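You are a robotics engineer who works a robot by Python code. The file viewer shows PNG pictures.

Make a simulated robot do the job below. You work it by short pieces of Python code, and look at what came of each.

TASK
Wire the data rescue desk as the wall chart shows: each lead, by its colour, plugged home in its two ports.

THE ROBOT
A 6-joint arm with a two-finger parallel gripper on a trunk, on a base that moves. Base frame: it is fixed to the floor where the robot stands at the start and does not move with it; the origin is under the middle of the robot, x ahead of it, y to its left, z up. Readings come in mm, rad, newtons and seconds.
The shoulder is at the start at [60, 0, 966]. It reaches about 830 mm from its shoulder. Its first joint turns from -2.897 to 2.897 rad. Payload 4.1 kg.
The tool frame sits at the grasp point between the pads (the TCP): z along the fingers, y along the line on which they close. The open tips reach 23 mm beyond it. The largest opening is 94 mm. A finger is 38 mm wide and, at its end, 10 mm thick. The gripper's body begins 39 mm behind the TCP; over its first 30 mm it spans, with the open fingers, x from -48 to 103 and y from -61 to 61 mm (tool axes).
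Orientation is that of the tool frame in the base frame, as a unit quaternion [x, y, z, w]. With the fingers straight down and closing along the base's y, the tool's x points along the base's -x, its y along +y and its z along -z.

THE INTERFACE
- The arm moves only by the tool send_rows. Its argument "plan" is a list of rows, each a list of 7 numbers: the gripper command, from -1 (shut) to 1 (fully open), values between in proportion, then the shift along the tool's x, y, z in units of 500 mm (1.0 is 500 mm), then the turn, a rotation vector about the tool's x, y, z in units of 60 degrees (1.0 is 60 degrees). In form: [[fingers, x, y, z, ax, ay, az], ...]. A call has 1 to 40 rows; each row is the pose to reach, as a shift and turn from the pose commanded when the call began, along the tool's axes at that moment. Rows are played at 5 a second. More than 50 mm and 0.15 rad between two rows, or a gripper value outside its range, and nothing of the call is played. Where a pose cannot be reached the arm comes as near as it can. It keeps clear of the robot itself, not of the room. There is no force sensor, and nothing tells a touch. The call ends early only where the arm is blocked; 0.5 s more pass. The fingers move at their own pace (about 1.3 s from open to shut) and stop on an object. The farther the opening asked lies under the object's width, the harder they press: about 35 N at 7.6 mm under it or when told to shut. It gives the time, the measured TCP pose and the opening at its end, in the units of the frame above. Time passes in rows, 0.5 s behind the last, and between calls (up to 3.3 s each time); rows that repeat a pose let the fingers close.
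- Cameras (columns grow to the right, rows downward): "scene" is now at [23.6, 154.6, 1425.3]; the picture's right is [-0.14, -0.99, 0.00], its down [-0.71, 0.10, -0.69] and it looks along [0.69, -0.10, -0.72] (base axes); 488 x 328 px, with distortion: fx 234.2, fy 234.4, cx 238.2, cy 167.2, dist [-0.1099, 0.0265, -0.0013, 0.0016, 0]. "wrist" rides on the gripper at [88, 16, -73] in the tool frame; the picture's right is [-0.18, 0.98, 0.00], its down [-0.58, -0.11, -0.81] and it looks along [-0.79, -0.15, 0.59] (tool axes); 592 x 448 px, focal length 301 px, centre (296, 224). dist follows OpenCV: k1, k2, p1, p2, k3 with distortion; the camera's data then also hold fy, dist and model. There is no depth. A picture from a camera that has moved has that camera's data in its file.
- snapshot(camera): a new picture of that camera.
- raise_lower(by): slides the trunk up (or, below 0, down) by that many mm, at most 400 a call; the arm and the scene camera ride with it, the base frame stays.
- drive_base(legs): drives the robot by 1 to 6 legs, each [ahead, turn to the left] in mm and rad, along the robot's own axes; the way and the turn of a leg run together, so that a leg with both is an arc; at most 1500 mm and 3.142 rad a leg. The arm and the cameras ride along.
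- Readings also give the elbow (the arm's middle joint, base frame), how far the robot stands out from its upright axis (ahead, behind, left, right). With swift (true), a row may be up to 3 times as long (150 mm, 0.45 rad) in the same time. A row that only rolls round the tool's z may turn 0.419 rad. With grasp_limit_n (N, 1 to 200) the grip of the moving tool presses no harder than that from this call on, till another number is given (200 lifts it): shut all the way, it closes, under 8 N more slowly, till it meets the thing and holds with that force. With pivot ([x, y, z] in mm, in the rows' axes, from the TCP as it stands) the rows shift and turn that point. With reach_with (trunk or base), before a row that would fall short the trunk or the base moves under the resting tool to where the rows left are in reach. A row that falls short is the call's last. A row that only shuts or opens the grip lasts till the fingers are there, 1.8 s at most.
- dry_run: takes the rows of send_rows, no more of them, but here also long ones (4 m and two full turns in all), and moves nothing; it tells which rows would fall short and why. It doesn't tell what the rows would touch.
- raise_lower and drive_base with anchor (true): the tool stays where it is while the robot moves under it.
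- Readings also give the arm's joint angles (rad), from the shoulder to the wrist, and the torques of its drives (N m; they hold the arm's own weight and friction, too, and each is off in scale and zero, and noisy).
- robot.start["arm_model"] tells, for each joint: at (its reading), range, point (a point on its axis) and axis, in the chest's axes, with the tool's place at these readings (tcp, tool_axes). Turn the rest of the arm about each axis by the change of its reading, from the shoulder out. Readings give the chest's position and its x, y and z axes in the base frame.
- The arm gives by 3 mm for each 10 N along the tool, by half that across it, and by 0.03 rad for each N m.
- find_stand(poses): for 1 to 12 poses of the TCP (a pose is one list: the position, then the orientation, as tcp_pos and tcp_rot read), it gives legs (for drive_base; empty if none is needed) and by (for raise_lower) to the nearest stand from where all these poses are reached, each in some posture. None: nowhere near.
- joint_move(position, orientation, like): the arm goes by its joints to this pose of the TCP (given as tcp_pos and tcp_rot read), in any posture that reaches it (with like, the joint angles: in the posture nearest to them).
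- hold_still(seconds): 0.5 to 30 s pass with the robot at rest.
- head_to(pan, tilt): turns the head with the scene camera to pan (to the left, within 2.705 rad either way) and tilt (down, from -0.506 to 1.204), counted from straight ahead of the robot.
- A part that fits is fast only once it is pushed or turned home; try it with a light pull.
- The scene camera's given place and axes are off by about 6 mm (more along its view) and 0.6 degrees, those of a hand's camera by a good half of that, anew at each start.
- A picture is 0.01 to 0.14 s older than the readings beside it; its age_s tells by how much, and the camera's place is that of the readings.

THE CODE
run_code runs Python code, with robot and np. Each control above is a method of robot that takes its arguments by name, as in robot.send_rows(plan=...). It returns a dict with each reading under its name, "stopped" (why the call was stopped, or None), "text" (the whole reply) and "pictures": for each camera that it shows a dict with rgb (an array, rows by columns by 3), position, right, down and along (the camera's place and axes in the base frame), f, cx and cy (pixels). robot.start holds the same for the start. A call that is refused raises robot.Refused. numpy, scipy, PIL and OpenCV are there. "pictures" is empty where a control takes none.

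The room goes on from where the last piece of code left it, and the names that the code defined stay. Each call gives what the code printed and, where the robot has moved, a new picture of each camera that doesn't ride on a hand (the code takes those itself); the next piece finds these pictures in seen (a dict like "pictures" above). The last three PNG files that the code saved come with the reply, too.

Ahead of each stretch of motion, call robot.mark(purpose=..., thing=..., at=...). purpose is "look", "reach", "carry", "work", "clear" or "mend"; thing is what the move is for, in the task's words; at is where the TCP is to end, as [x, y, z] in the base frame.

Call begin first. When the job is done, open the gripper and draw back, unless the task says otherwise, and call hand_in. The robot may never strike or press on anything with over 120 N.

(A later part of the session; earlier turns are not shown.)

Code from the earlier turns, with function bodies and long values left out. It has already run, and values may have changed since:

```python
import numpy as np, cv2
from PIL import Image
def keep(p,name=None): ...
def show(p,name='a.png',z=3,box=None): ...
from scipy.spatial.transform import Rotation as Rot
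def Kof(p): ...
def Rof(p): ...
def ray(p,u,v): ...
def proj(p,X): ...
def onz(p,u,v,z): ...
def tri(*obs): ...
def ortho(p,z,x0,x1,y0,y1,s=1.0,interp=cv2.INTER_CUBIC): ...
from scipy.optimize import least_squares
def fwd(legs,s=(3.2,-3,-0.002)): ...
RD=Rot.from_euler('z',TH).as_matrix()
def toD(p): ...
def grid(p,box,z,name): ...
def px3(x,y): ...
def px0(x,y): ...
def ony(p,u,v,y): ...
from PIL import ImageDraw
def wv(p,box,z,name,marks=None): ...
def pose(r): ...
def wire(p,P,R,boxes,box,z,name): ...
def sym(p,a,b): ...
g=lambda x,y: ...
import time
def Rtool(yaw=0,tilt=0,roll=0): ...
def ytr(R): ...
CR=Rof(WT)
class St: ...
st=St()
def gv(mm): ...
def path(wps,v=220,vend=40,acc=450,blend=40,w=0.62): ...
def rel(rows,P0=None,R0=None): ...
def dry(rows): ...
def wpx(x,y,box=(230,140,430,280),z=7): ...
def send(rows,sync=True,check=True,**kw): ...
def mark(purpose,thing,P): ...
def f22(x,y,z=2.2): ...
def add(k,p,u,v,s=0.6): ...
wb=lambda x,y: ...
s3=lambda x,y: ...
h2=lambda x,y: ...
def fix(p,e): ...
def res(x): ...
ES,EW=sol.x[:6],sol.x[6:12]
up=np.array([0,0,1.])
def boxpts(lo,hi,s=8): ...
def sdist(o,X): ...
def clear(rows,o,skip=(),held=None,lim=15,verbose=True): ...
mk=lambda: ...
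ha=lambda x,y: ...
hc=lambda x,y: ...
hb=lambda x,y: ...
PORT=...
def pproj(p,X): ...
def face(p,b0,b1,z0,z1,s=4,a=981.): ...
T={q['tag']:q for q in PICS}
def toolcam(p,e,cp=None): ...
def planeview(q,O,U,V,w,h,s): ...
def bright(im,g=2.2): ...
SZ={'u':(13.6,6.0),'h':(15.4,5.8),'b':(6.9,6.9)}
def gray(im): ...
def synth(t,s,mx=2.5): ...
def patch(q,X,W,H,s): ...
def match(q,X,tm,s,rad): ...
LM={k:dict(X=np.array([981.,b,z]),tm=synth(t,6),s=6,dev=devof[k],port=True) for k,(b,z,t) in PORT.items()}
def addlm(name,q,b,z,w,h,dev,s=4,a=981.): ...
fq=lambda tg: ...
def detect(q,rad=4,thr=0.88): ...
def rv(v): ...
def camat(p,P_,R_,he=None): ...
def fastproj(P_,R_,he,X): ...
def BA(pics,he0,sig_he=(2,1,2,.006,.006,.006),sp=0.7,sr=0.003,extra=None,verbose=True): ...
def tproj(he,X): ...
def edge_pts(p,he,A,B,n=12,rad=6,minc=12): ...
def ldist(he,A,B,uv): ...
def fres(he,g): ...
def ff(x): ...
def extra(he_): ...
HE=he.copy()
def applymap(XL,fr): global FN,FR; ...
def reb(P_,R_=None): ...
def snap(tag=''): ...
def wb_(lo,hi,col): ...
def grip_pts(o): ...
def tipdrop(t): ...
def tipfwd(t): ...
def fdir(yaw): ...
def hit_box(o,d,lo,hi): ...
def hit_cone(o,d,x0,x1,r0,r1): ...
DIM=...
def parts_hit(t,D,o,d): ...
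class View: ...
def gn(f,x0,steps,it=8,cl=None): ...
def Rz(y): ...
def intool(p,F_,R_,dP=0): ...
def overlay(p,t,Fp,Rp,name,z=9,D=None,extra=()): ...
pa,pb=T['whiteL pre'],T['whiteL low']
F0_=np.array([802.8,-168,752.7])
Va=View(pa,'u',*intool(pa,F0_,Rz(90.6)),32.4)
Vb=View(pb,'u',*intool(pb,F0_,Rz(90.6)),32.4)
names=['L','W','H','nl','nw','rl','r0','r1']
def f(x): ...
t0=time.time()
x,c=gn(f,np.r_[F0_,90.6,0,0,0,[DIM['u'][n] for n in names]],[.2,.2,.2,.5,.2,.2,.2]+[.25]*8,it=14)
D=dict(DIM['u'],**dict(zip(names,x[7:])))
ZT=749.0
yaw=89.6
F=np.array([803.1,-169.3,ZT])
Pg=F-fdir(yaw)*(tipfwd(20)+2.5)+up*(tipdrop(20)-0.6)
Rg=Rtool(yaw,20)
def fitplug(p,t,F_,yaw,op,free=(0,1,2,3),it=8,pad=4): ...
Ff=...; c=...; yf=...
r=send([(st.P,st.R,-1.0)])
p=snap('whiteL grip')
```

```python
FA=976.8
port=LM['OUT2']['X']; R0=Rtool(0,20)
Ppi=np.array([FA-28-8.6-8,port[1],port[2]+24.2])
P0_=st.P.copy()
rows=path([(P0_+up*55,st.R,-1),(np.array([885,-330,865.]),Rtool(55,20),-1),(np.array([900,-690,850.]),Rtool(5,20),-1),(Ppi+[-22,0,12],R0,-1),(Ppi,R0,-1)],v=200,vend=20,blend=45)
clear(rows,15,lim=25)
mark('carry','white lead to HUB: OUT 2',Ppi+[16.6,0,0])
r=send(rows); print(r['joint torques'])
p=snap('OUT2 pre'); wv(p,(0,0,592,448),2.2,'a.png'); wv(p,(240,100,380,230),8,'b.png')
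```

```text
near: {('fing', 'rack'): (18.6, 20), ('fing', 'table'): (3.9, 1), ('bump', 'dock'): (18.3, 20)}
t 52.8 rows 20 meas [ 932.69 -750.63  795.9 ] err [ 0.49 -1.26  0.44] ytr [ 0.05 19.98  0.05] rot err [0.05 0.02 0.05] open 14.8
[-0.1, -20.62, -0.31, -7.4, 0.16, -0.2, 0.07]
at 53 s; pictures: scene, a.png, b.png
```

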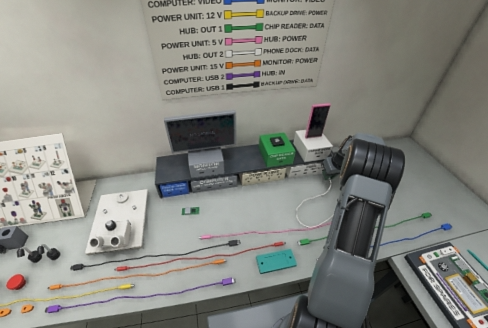

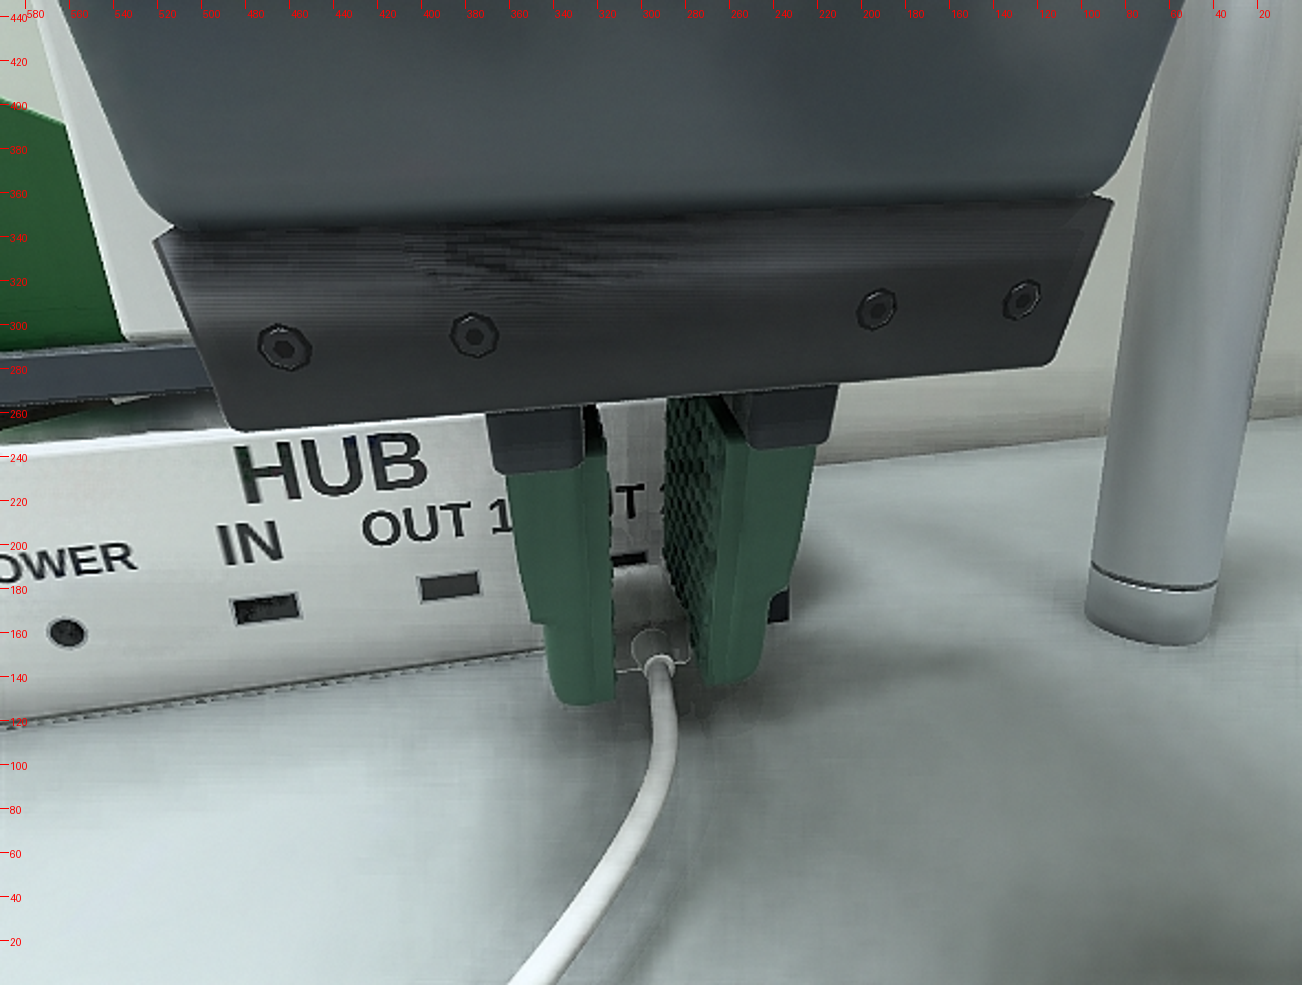

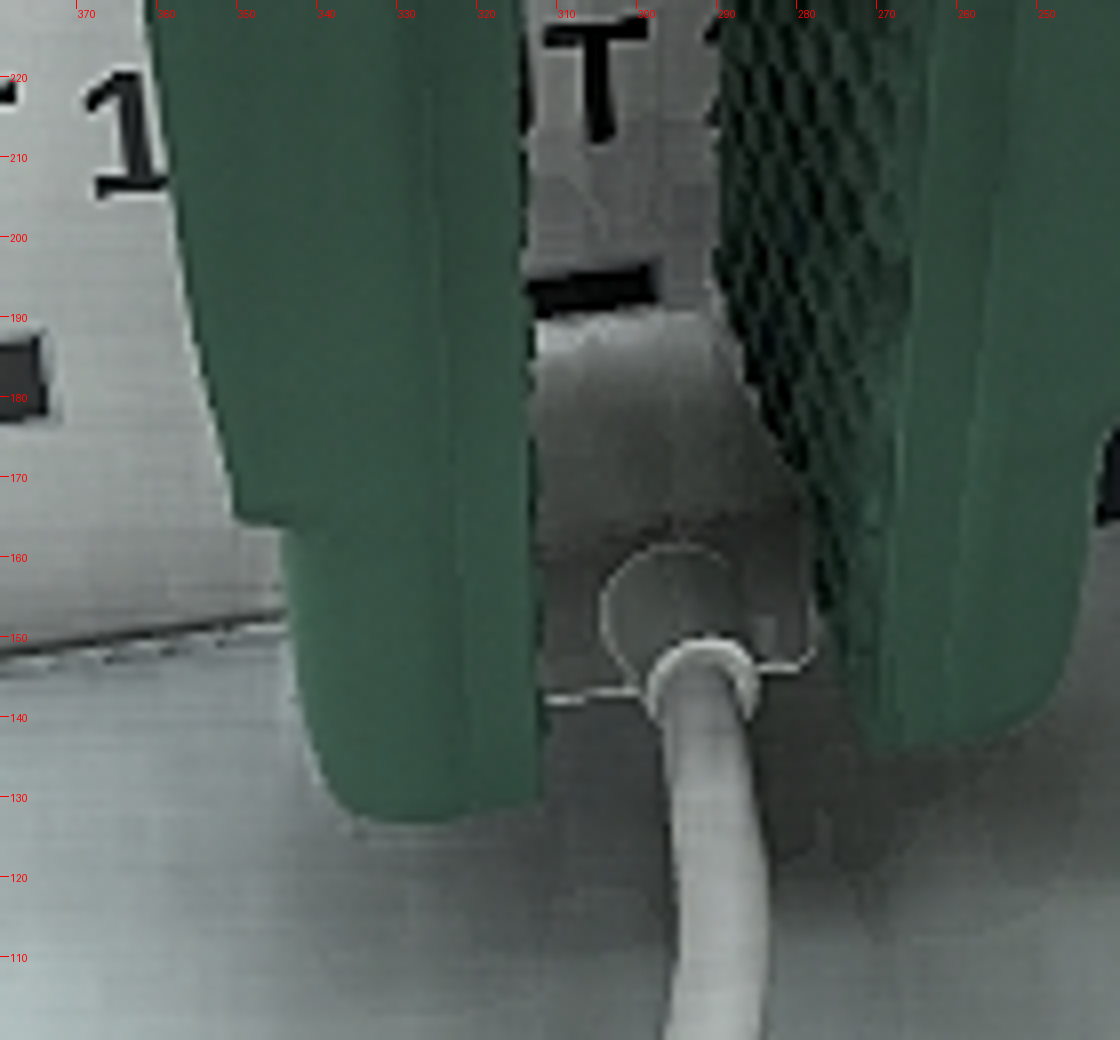

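```python
def occluded(q,X,op):
    # is a landmark patch hidden by the hand?
    P_,R_=q['Pt'],q['Rt']; o=HE[:3]; d=(X-P_)@R_-o
    t=np.min([hit_box(o,d,*b)[0] for b in(((-19,op/2,-39),(19,op/2+13,23)),((-19,-op/2-13,-39),(19,-op/2,23)),((-28,-46,-90),(25,46,-39)),((-9,-op/2,20),(19,op/2,32)))],0)
    return (t<1).any()
def locate(p,op=None,sp=1.0,sr=0.003,verbose=True,rad=4,thr=0.86):
    op=p['r'].get('opening',15) if op is None else op
    e=np.zeros(6)
    for rep in range(2):
        P_,R_=p['Pc']+e[:3],rv(e[3:])@p['Rc']; q=camat(p,P_,R_); q['Pt'],q['Rt']=P_,R_; det={}
        for k,l in LM.items():
            if not l.get('seen'): continue
            H,W=np.array(l['tm'].shape)/l['s']/2; X=l['X']+np.array([[0,i*W,j*H] for i in np.linspace(-1,1,7) for j in(-1,0,1)])*0.9
            if occluded(q,X,op): continue
            m=match(q,l['X'],l['tm'],l['s'],rad if rep==0 else 1.5)
            if m and m[1]>thr: det[k]=m
        if len(det)<2: print('too few landmarks',list(det)); return None
        X=np.array([LM[k]['X'] for k in det]); uv=np.array([v[0] for v in det.values()])
        f=lambda e:np.r_[((fastproj(p['Pc']+e[:3],rv(e[3:])@p['Rc'],HE,X)-uv)/0.2).ravel(),e/np.array([sp]*3+[sr]*3)]
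        s=least_squares(f,e,x_scale=[1,1,1,.005,.005,.005],loss='soft_l1'); e=s.x
    p['det']=det; p['Pt'],p['Rt']=p['Pc']+e[:3],rv(e[3:])@p['Rc']; p['e']=e; p['cov']=np.linalg.inv(s.jac.T@s.jac); p['c']=camat(p,p['Pt'],p['Rt'])
    if verbose: print('located',p['tag'],len(det),'rms %.2f'%(np.sqrt((s.fun[:-6]**2).mean())*.2),'dev',e[:3],np.degrees(e[3:]))
    return e
def nose_err(p,N,port):
    X=p['Pt']+p['Rt']@N; J=np.c_[np.eye(3),-np.cross(np.eye(3),-(p['Rt']@N))]; J[:,3:]=np.array([np.cross(v,p['Rt']@N) for v in np.eye(3)]).T
    return X-LM[port]['X'],np.sqrt(np.diag(J@p['cov']@J.T))
def lev(f,l,u,t=20): return Rtool(0,t).T@np.array([f,l,u])
locate(p); print(list(p['det']))
FH=lev(28,0,-24.2); NH=lev(28+8.6,0,-24.2)
print(nose_err(p,NH,'OUT2'))
def portloop(p,port,m=0):
    w,h=SZ[PORT[port][2]]; X=LM[port]['X']
    C=np.array([[0,w/2*np.cos(a),w/2*np.sin(a)] for a in np.linspace(0,2*np.pi,25)]) if PORT[port][2]=='b' else np.array([[0,i*w/2,j*h/2] for i,j in((1,1),(1,-1),(-1,-1),(-1,1),(1,1))])
    return (X+C-p['Pt'])@p['Rt']
overlay(p,'u',FH,Rtool(0,20).T,'a.png',extra=[portloop(p,'OUT2')]); overlay(T['whiteL grip'],'u',FH,Rtool(0,20).T,'b.png')
```

```text
located OUT2 pre 8 rms 0.13 dev [ 0.03 -0.04  0.7 ] [ 0.02 -0.06 -0.04]
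['hpow', 'IN', 'OUT1', 'tER', 'tIN', 'tOU1', 'tH', 'tB']
(array([-7.97, -0.05,  0.74]), array([0.37, 0.1 , 0.13]))
at 53 s; pictures: a.png, b.png
```

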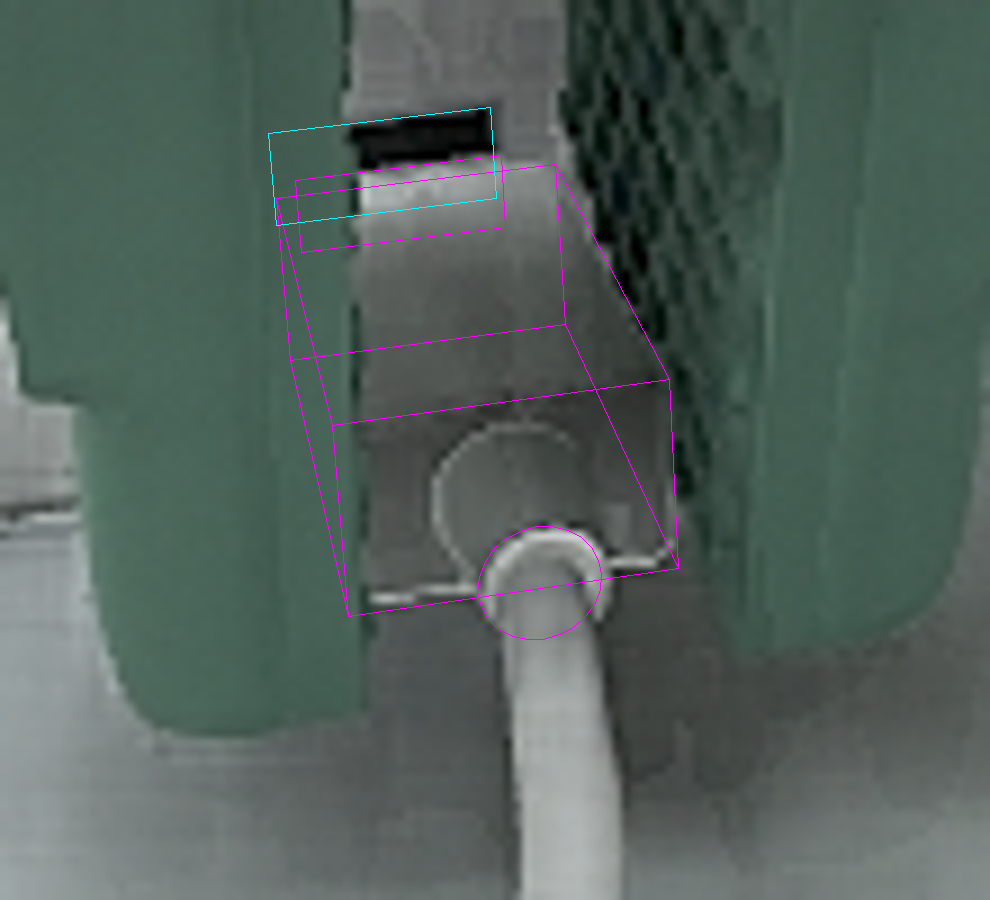

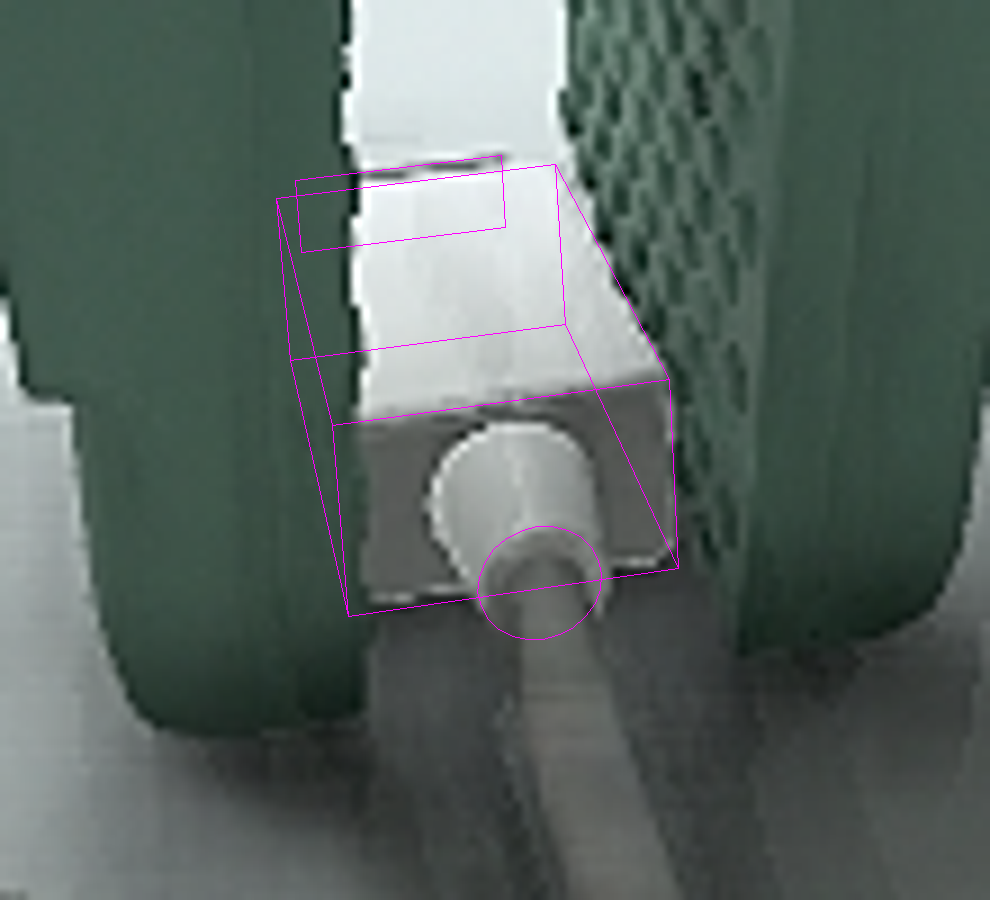

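```python
AM=robot.start['arm_model']
def fk(q):
    R_=np.eye(3); t=np.zeros(3); ax=[];pt=[]
    for i in range(7):
        a=np.array(AM['axis'][i],float); p0=np.array(AM['point'][i],float)
        if np.linalg.norm(a)<.5: continue
        a/=np.linalg.norm(a); aw=R_@a; pw=R_@p0+t; ax.append(aw); pt.append(pw)
        Rj=rv(aw*(q[i]-AM['at'][i])); R_=Rj@R_; t=Rj@(t-pw)+pw
    return R_@np.array(AM['tcp'])+t,R_@np.array(AM['tool_axes']).T,np.array(ax),np.array(pt)
def force(r1,r0,N=None):
    """force the tool exerts (desk frame, N), from the change of the drive torques"""
    N=lev(30,0,-23) if N is None else N
    P_,R_,ax,pt=fk(r1['joint angles']); X=P_+R_@N; J=np.cross(ax,X-pt)/1000
    dt=(np.array(r1['joint torques'])-np.array(r0['joint torques']))[[0,1,3,4,5,6]]; w=1/np.array([.5,.7,.4,.15,.15,.1])
    F_=np.linalg.lstsq(J*w[:,None],dt*w,rcond=None)[0]; return RD.T@np.array(r1['chest axes']).T@F_
r_free=st.r
FH=lev(28,-0.25,-24.2); NH=lev(36.6,-0.25,-24.2)
e,_=nose_err(p,NH,'OUT2'); Pal=st.P-[0,e[1],e[2]]; a_touch=st.P[0]-e[0]
mark('work','white plug into HUB: OUT 2',[a_touch+8.6,Pal[1],Pal[2]])
r=send(path([(Pal+[4,0,0],R0,-1),(np.array([a_touch+3.5,Pal[1],Pal[2]]),R0,-1)],v=15,vend=8,blend=2)); print(r['joint torques'],force(r,r_free))
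p=snap('OUT2 in1'); locate(p); print(nose_err(p,NH,'OUT2'))
overlay(p,'u',FH,Rtool(0,20).T,'a.png',extra=[portloop(p,'OUT2')])
```

```text
t 54.0 rows 4 meas [ 941.24 -749.44  795.2 ] err [-2.43 -0.37  0.48] ytr [ 0.19 19.67  0.31] rot err [0.31 0.34 0.19] open 14.8
[-0.8, -21.52, -0.44, -8.71, 0.64, -1.0, 0.03] [ 4.79 -1.06 -0.18]
located OUT2 in1 7 rms 0.12 dev [-2.44 -0.21  0.69] [ 0.13 -0.01  0.08]
(array([ 1.02, -0.06, -0.04]), array([0.39, 0.11, 0.15]))
at 54 s; pictures: scene, a.png
```

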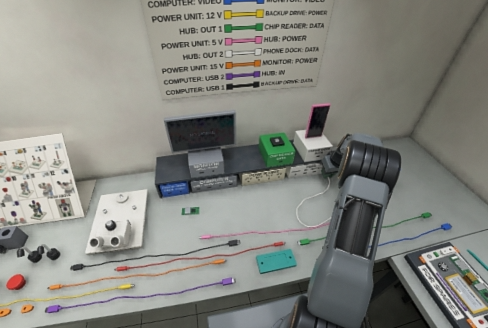

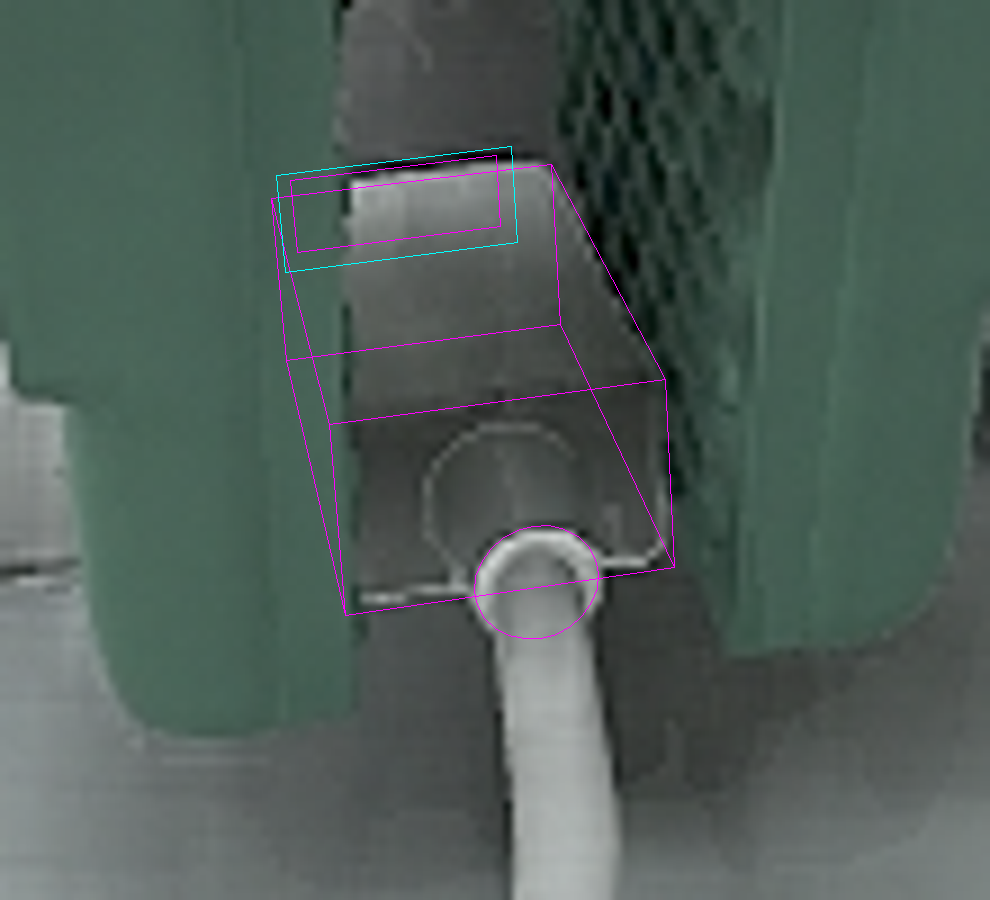

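```python
r=send(path([(st.P+[3,0,0],R0,-1)],v=10,vend=8)); print(r['joint torques'],force(r,r_free))
p=snap('OUT2 in2'); locate(p,sp=3,sr=0.008); print(nose_err(p,NH,'OUT2'))
overlay(p,'u',FH,Rtool(0,20).T,'a.png',extra=[portloop(p,'OUT2')])
```

```text
t 54.6 rows 2 meas [ 943.46 -748.82  794.7 ] err [-3.21  0.24 -0.02] ytr [ 0.04 19.52  0.13] rot err [0.13 0.48 0.04] open 14.8
[-3.05, -21.91, -0.39, -9.74, 0.94, -1.28, 0.05] [ 8.6   0.23 -0.15]
located OUT2 in2 7 rms 0.12 dev [-3.84 -0.28  0.7 ] [0.18 0.07 0.09]
(array([ 2.58, -0.09, -0.08]), array([0.52, 0.13, 0.17]))
at 55 s; pictures: scene, a.png
```

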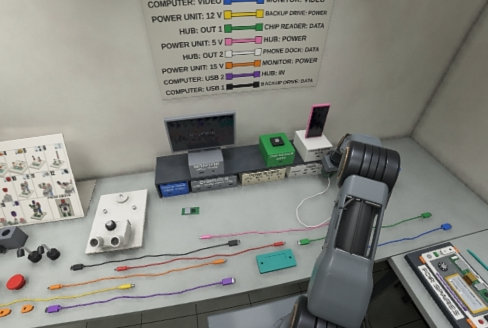

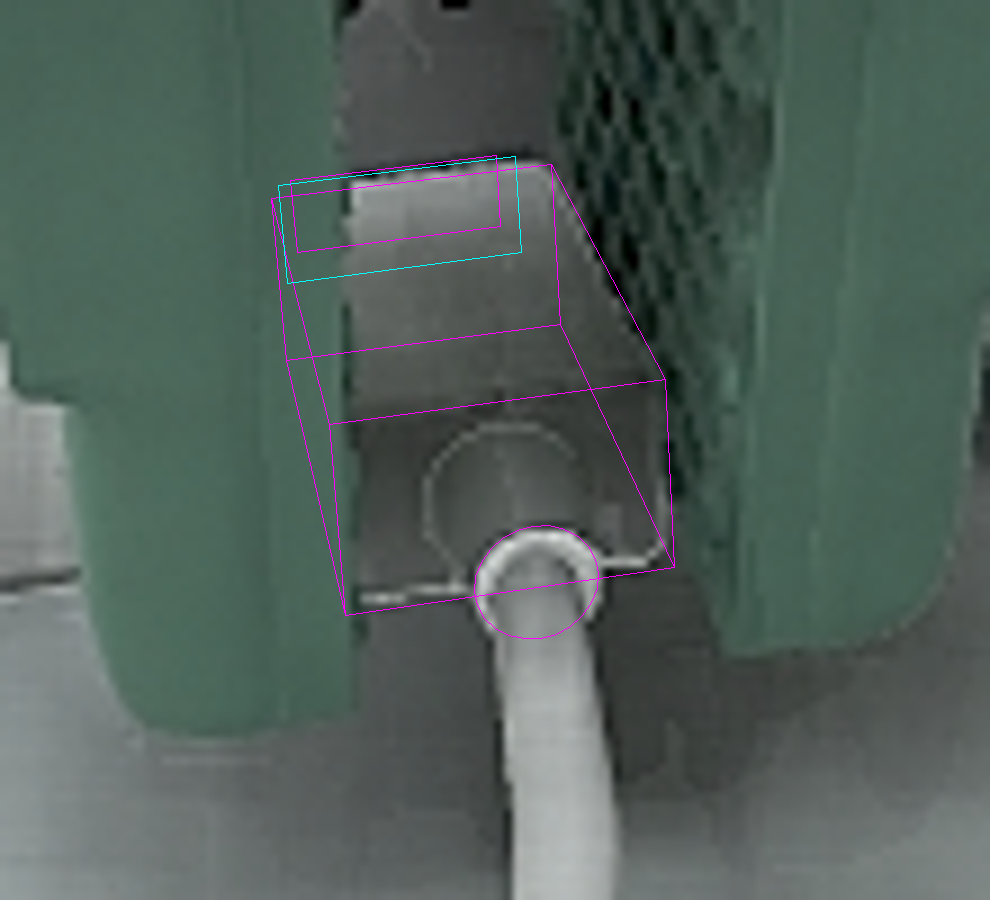

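```python
r=send(path([(st.P+[6,0,0],R0,-1)],v=12,vend=8)); print(r['joint torques'],force(r,r_free))
p=snap('OUT2 in3'); locate(p,sp=4,sr=0.008,rad=6); print(nose_err(p,NH,'OUT2'))
overlay(p,'u',FH,Rtool(0,20).T,'a.png',extra=[portloop(p,'OUT2')])
```

```text
t 55.6 rows 3 meas [ 946.   -750.65  794.  ] err [-6.67 -1.58 -0.72] ytr [-0.03 20.71  0.18] rot err [ 0.18 -0.71 -0.03] open 14.8
[-7.13, -24.79, -0.46, -12.77, 1.8, -2.52, -0.02] [18.55  1.13  1.39]
located OUT2 in3 6 rms 0.13 dev [-7.01 -0.05  0.39] [ 0.09 -0.59 -0.15]
(array([ 5.68, -0.06,  0.03]), array([0.59, 0.15, 0.2 ]))
at 56 s; pictures: scene, a.png
```

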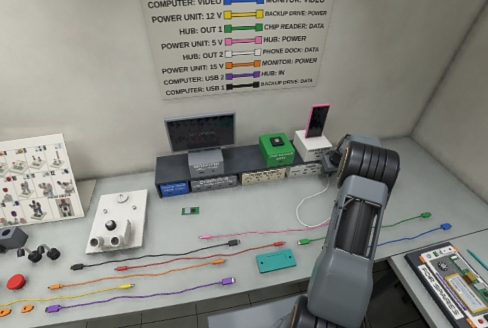

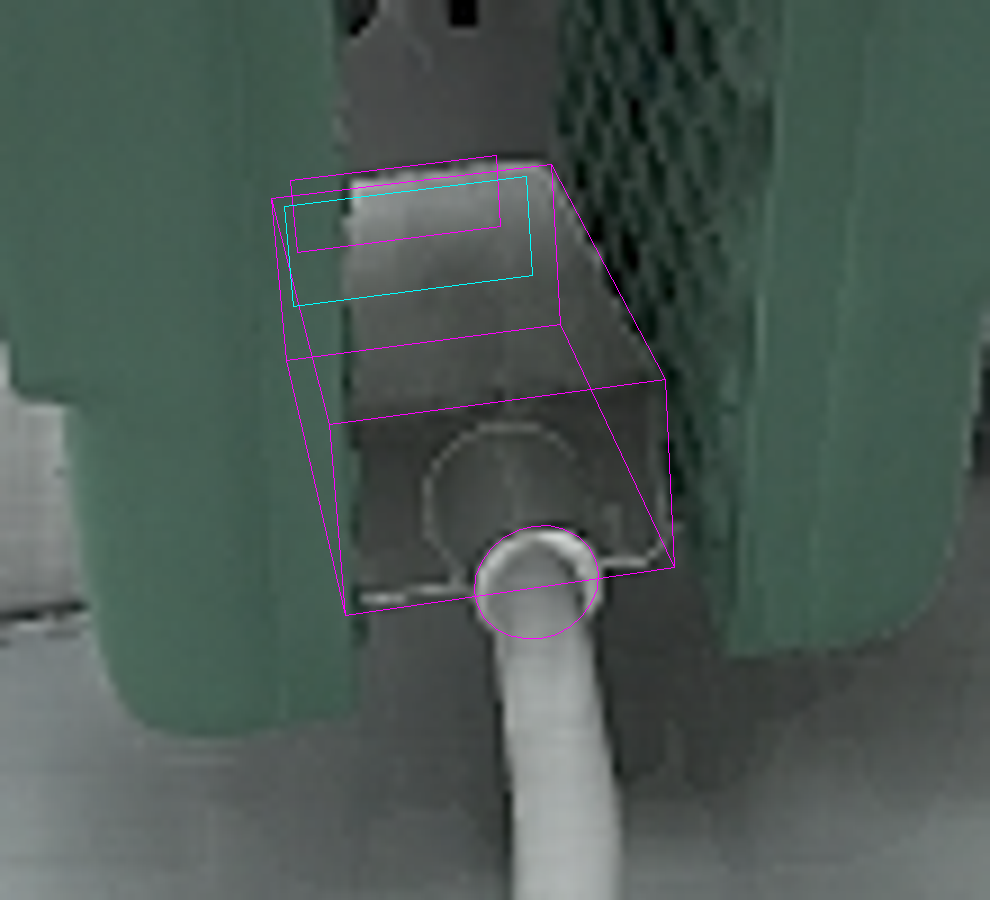

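```python
for tg in('OUT2 pre','OUT2 in1','OUT2 in2','OUT2 in3'):
    rr=T[tg]['r']; P_,R_,ax,pt=fk(rr['joint angles']); Cx=RD.T@np.array(rr['chest axes']).T
    print(tg,rr['joint angles'],np.array(rr['joint torques'])-r_free['joint torques'],RD.T@np.array(rr['chest position'])+Cx@P_,ytr(Cx@R_),rr['chest position'],rr['robot x, y, heading'])
for N in(lev(36,0,-24),np.array([-48,0,-50.])):
    J=np.cross(ax,P_+R_@N-pt)/1000@Cx.T; dt=(np.array(rr['joint torques'])-r_free['joint torques'])[[0,1,3,4,5,6]]
    print(J.T*1000); F_=np.linalg.lstsq(J,dt,rcond=None)[0]; print(F_,J@F_-dt)
wv(T['OUT2 in3'],(0,0,592,448),2.2,'a.png')
SC=fix(toD(seen['scene']),ES); grid(SC,(290,130,370,240),9,'b.png')
```

```text
OUT2 pre [0.634, 0.894, 0.0, 1.314, 0.33, 0.675, -0.857] [0. 0. 0. 0. 0. 0. 0.] [ 933.32 -749.11  795.67] [-0.08 20.01  0.16] [478.0, -282.6, 965.9] [478.6, -280.9, 0.338]
OUT2 in1 [0.623, 0.922, 0.0, 1.264, 0.312, 0.7, -0.831] [-0.7  -0.9  -0.13 -1.31  0.48 -0.8  -0.04] [ 942.02 -748.55  794.31] [ 0.09 19.6   0.26] [477.7, -282.6, 965.9] [478.5, -281.0, 0.338]
OUT2 in2 [0.62, 0.925, 0.0, 1.253, 0.305, 0.705, -0.82] [-2.95 -1.29 -0.08 -2.34  0.78 -1.08 -0.02] [ 944.19 -748.83  796.09] [-0.04 19.61  0.14] [477.5, -282.8, 965.9] [478.5, -281.0, 0.338]
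OUT2 in3 [0.62, 0.93, 0.0, 1.251, 0.328, 0.688, -0.836] [-7.03 -4.17 -0.15 -5.37  1.64 -2.32 -0.09] [ 947.25 -750.39  795.89] [-0.2  20.82  0.12] [477.2, -283.9, 966.0] [478.4, -281.0, 0.338]
[[-327.59 -158.1  -287.37   89.3  -126.11   -0.1 ]
 [-563.77  112.22  203.01   70.01  157.79  -25.64]
 [  -0.57 -649.82 -378.21   46.96  -66.24   -0.06]]
[17.65  2.11  2.36] [ 0.05  0.08 -0.17  0.2   0.27  0.03]
[[-327.75  -86.76 -216.03   47.99  -67.81   -0.17]
 [-554.68   61.93  152.71   16.74   94.6   -48.02]
 [  -0.57 -642.35 -370.74   42.48  -60.17   -0.11]]
[20.91  0.3   3.5 ] [ 0.01  0.13 -0.4  -0.48  0.72  0.07]
at 56 s; pictures: a.png, b.png
```

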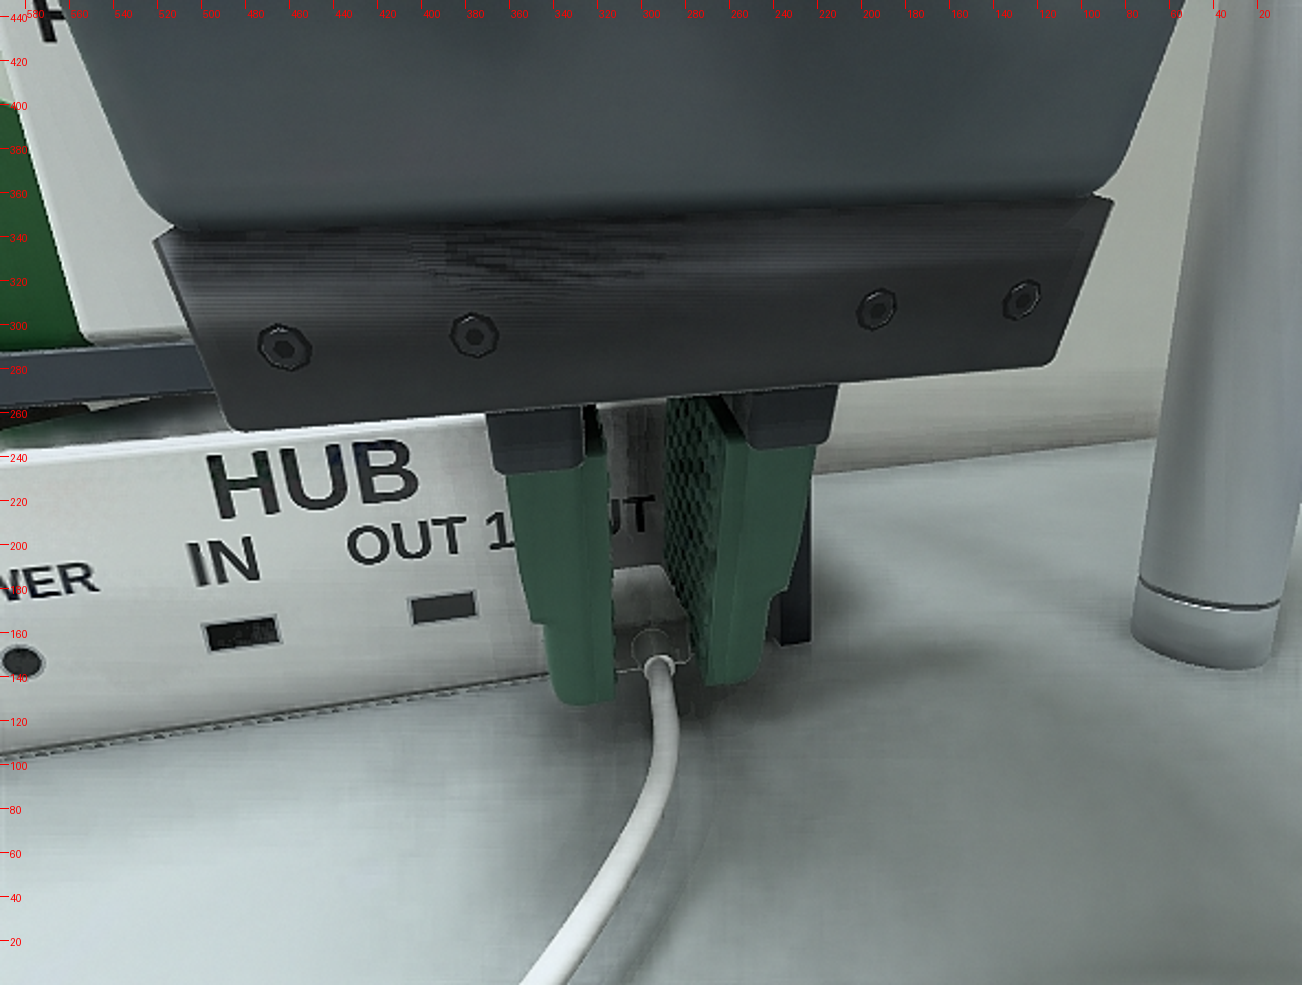

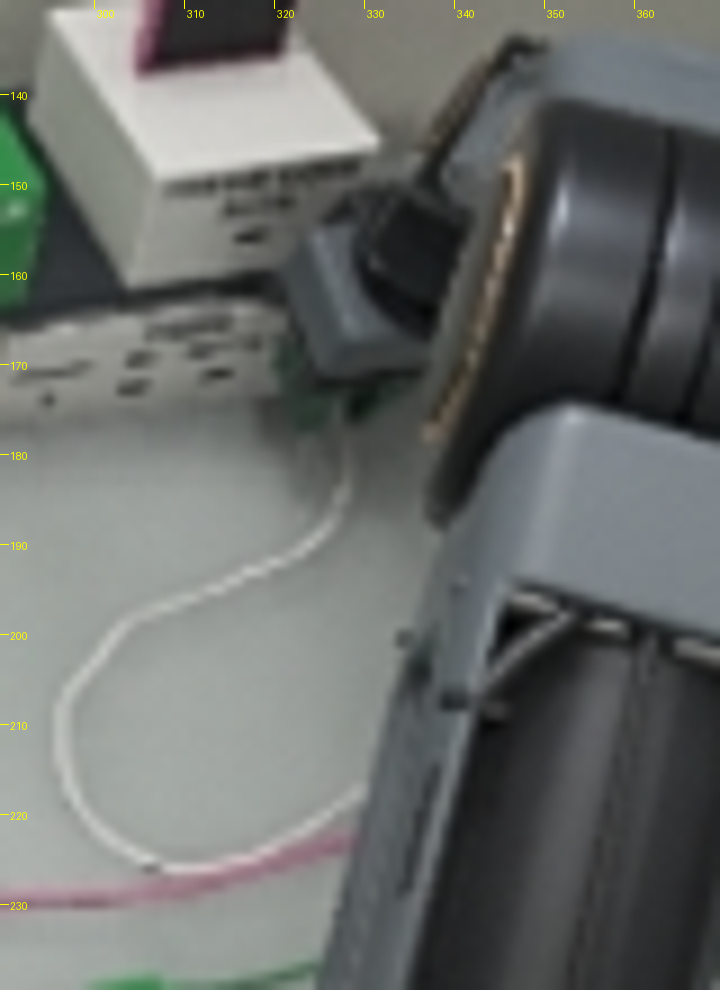

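```python
r=send(path([(st.P+[4,0,0],R0,-1)],v=12,vend=8)); print(r['joint torques'],force(r,r_free))
p=snap('OUT2 in4'); locate(p,sp=5,sr=0.01,rad=9); print(nose_err(p,NH,'OUT2'))
overlay(p,'u',FH,Rtool(0,20).T,'a.png',extra=[portloop(p,'OUT2')])
```

```text
t 56.3 rows 2 meas [ 947.17 -750.31  793.2 ] err [-9.49 -1.24 -1.52] ytr [-0.12 21.64  0.16] rot err [ 0.16 -1.64 -0.13] open 14.8
[-7.83, -25.13, -0.37, -15.48, 1.92, -3.33, 0.11] [23.8  -1.08  1.39]
located OUT2 in4 6 rms 0.16 dev [-10.27  -0.08  -0.06] [ 0.1  -1.43 -0.19]
(array([ 6.76, -0.1 ,  0.12]), array([0.64, 0.17, 0.21]))
at 56 s; pictures: scene, a.png
```

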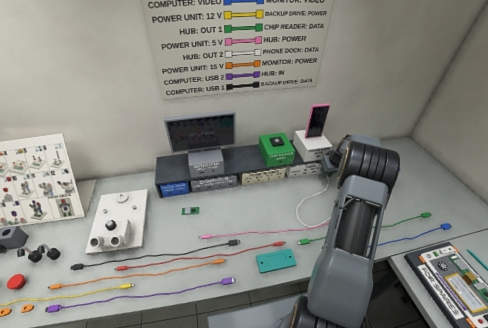

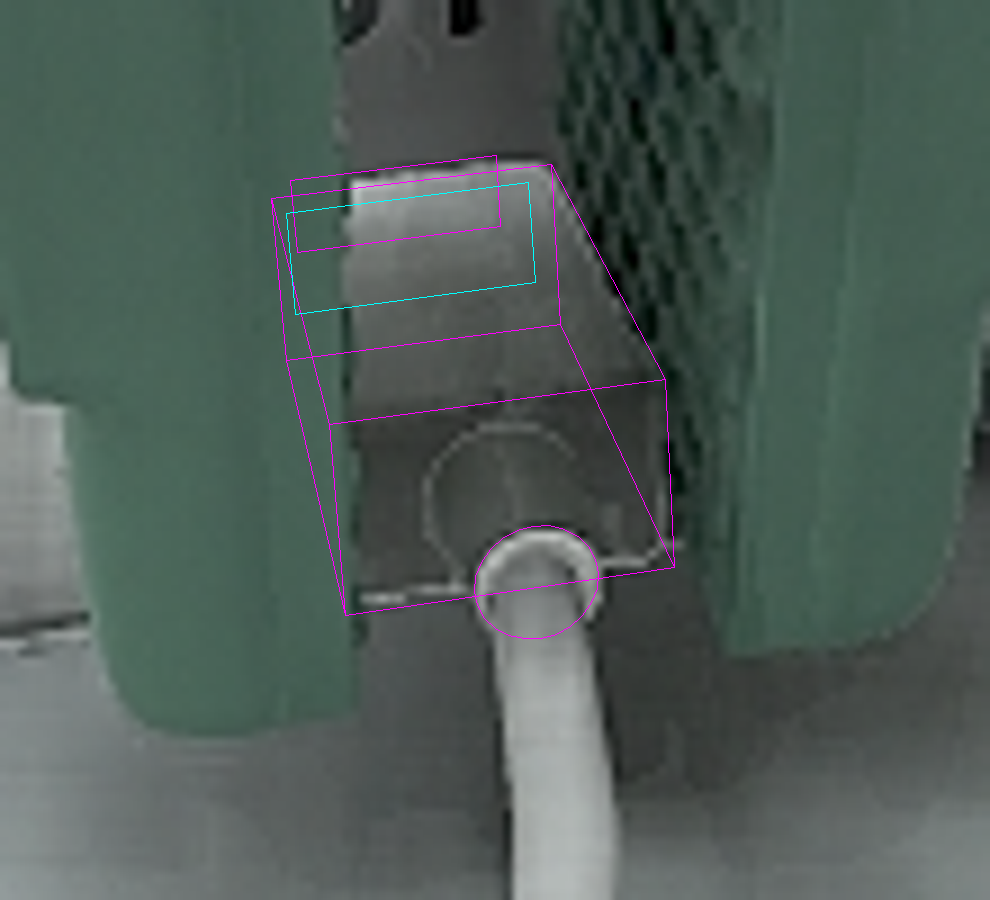

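```python
r=send(path([(st.P+[4,0,0],R0,-1)],v=12,vend=8)); print(r['joint torques'],force(r,r_free),r['joint angles'],r['chest position'])
p=snap('OUT2 in5'); locate(p,sp=8,sr=0.02,rad=12); print(nose_err(p,NH,'OUT2'))
overlay(p,'u',FH,Rtool(0,20).T,'a.png',extra=[portloop(p,'OUT2')])
```

```text
t 57.0 rows 2 meas [ 947.59 -750.35  793.  ] err [-13.08  -1.28  -1.72] ytr [-0.11 21.77  0.25] rot err [ 0.25 -1.77 -0.11] open 14.8
[-10.6, -28.01, -0.38, -18.86, 2.85, -4.49, 0.47] [32.59 -1.32  3.63] [0.62, 0.934, 0.0, 1.255, 0.353, 0.672, -0.857] [475.0, -284.0, 966.5]
located OUT2 in5 6 rms 0.15 dev [-14.1   -0.09  -0.34] [ 0.11 -1.97 -0.29]
(array([ 7.15, -0.18,  0.19]), array([0.73, 0.17, 0.21]))
at 57 s; pictures: scene, a.png
```

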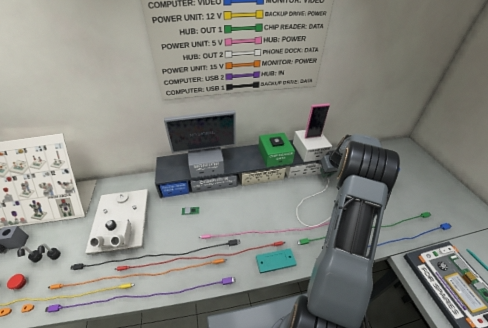

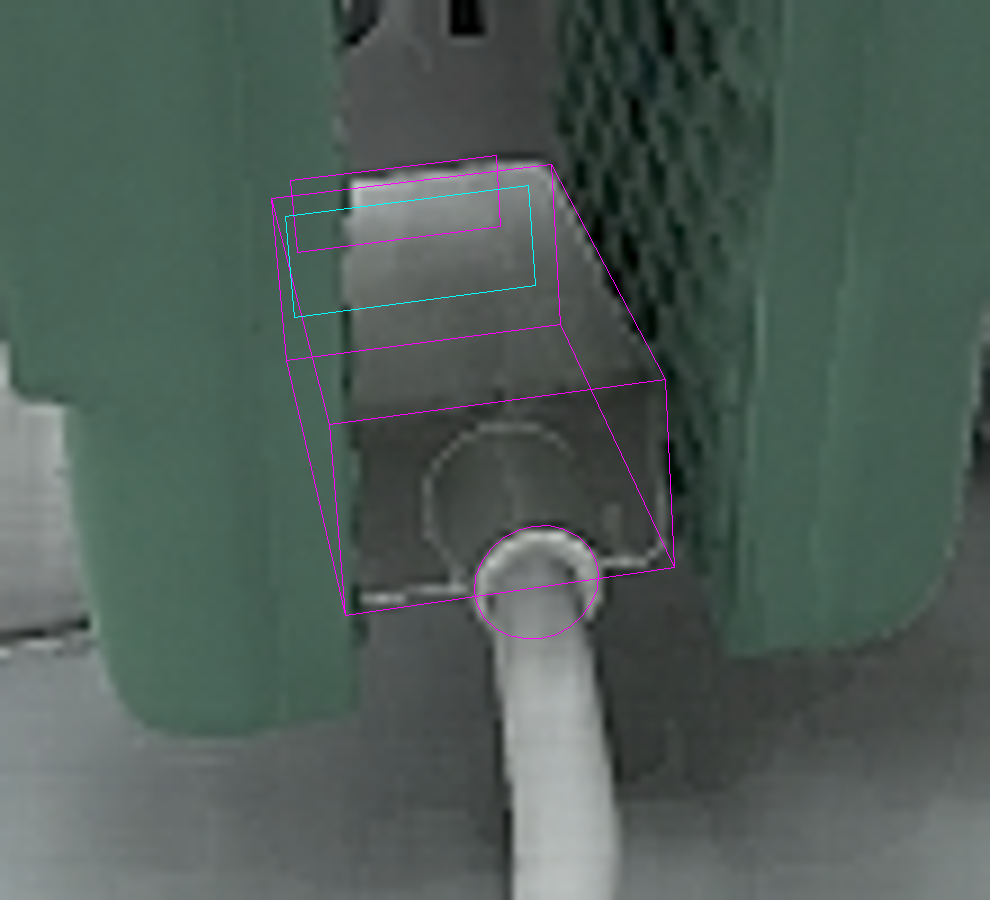

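```python
r=send(path([(np.array([a_touch+4.8,st.P[1],st.P[2]]),R0,-1)],v=25,vend=8)); print(r['joint torques'],force(r,r_free),r['chest position'],r['robot x, y, heading'])
p=snap('OUT2 pull'); locate(p,sp=3,sr=0.01,rad=6); print(nose_err(p,NH,'OUT2'))
overlay(p,'u',FH,Rtool(0,20).T,'a.png',extra=[portloop(p,'OUT2')])
```

```text
t 58.1 rows 4 meas [ 946.76 -750.28  793.3 ] err [ 1.8  -1.21 -1.42] ytr [-0.13 21.07  0.26] rot err [ 0.26 -1.07 -0.13] open 14.8
[-1.46, -20.88, -0.35, -6.89, -0.05, 0.41, -0.12] [-2.17  2.88  1.39] [479.1, -283.3, 964.8] [479.0, -280.8, 0.34]
located OUT2 pull 6 rms 0.12 dev [ 0.99 -0.04  0.09] [ 0.09 -1.18 -0.26]
(array([ 6.23, -0.12,  0.1 ]), array([0.63, 0.15, 0.2 ]))
at 58 s; pictures: scene, a.png
```

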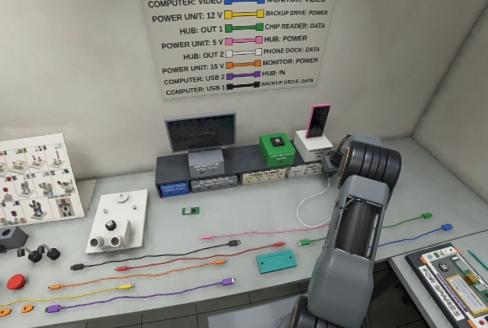

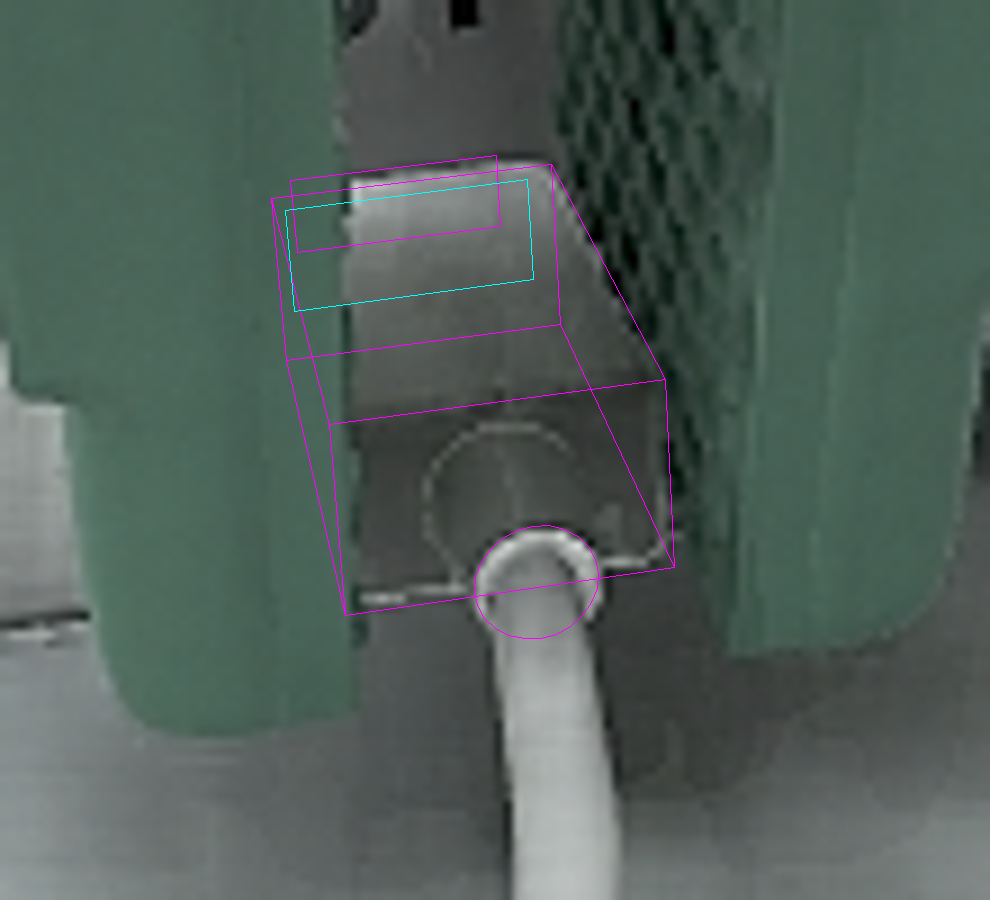

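```python
mark('clear','white lead at HUB: OUT 2',st.P+[-20,0,50])
r=send([(st.P+[1,0,0],R0,gv(28))])
r=send(path([(st.P+[-14,0,42],R0,gv(28))],v=120))
p=snap('OUT2 out'); locate(p); wv(p,(0,0,592,448),2.2,'a.png')
def fit_in_port(p,t,port,free=(0,),d0=0.):
    q=dict(p); q['Pc'],q['Rc']=p['Pt'],p['Rt']; X=LM[port]['X']
    Ff,yf,c=fitplug(q,t,X+[d0,0,0],0,p['r']['opening'],free=free); return Ff-X,yf,c,intool(q,Ff,Rz(yf))
o=fit_in_port(p,'u','OUT2'); print(o[:3]); o2=fit_in_port(p,'u','OUT2',free=(0,1,2,3)); print(o2[:3])
overlay(p,'u',*intool(dict(p,Pc=p['Pt'],Rc=p['Rt']),LM['OUT2']['X'],np.eye(3)),'b.png',extra=[portloop(p,'OUT2')])
```

```text
t 58.8 rows 1 meas [ 946.2  -750.08  793.7 ] err [ 0.23 -1.01 -1.02] ytr [-0.32 20.31 -0.05] rot err [-0.06 -0.31 -0.32] open 28.7
t 59.8 rows 3 meas [ 931.78 -748.95  837.4 ] err [-0.18  0.12  0.68] ytr [-0.35 19.94 -0.11] rot err [-0.11  0.06 -0.35] open 28.7
located OUT2 out 8 rms 0.15 dev [-0.1   0.52  0.22] [-0.03 -0.08 -0.06]
(array([-1.99,  0.  ,  0.  ]), np.float64(0.0), np.float64(1.9446493722462805))
(array([-2.18,  0.47,  0.07]), np.float64(0.15002023305903878), np.float64(1.4440783644681794))
at 60 s; pictures: scene, a.png, b.png
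```

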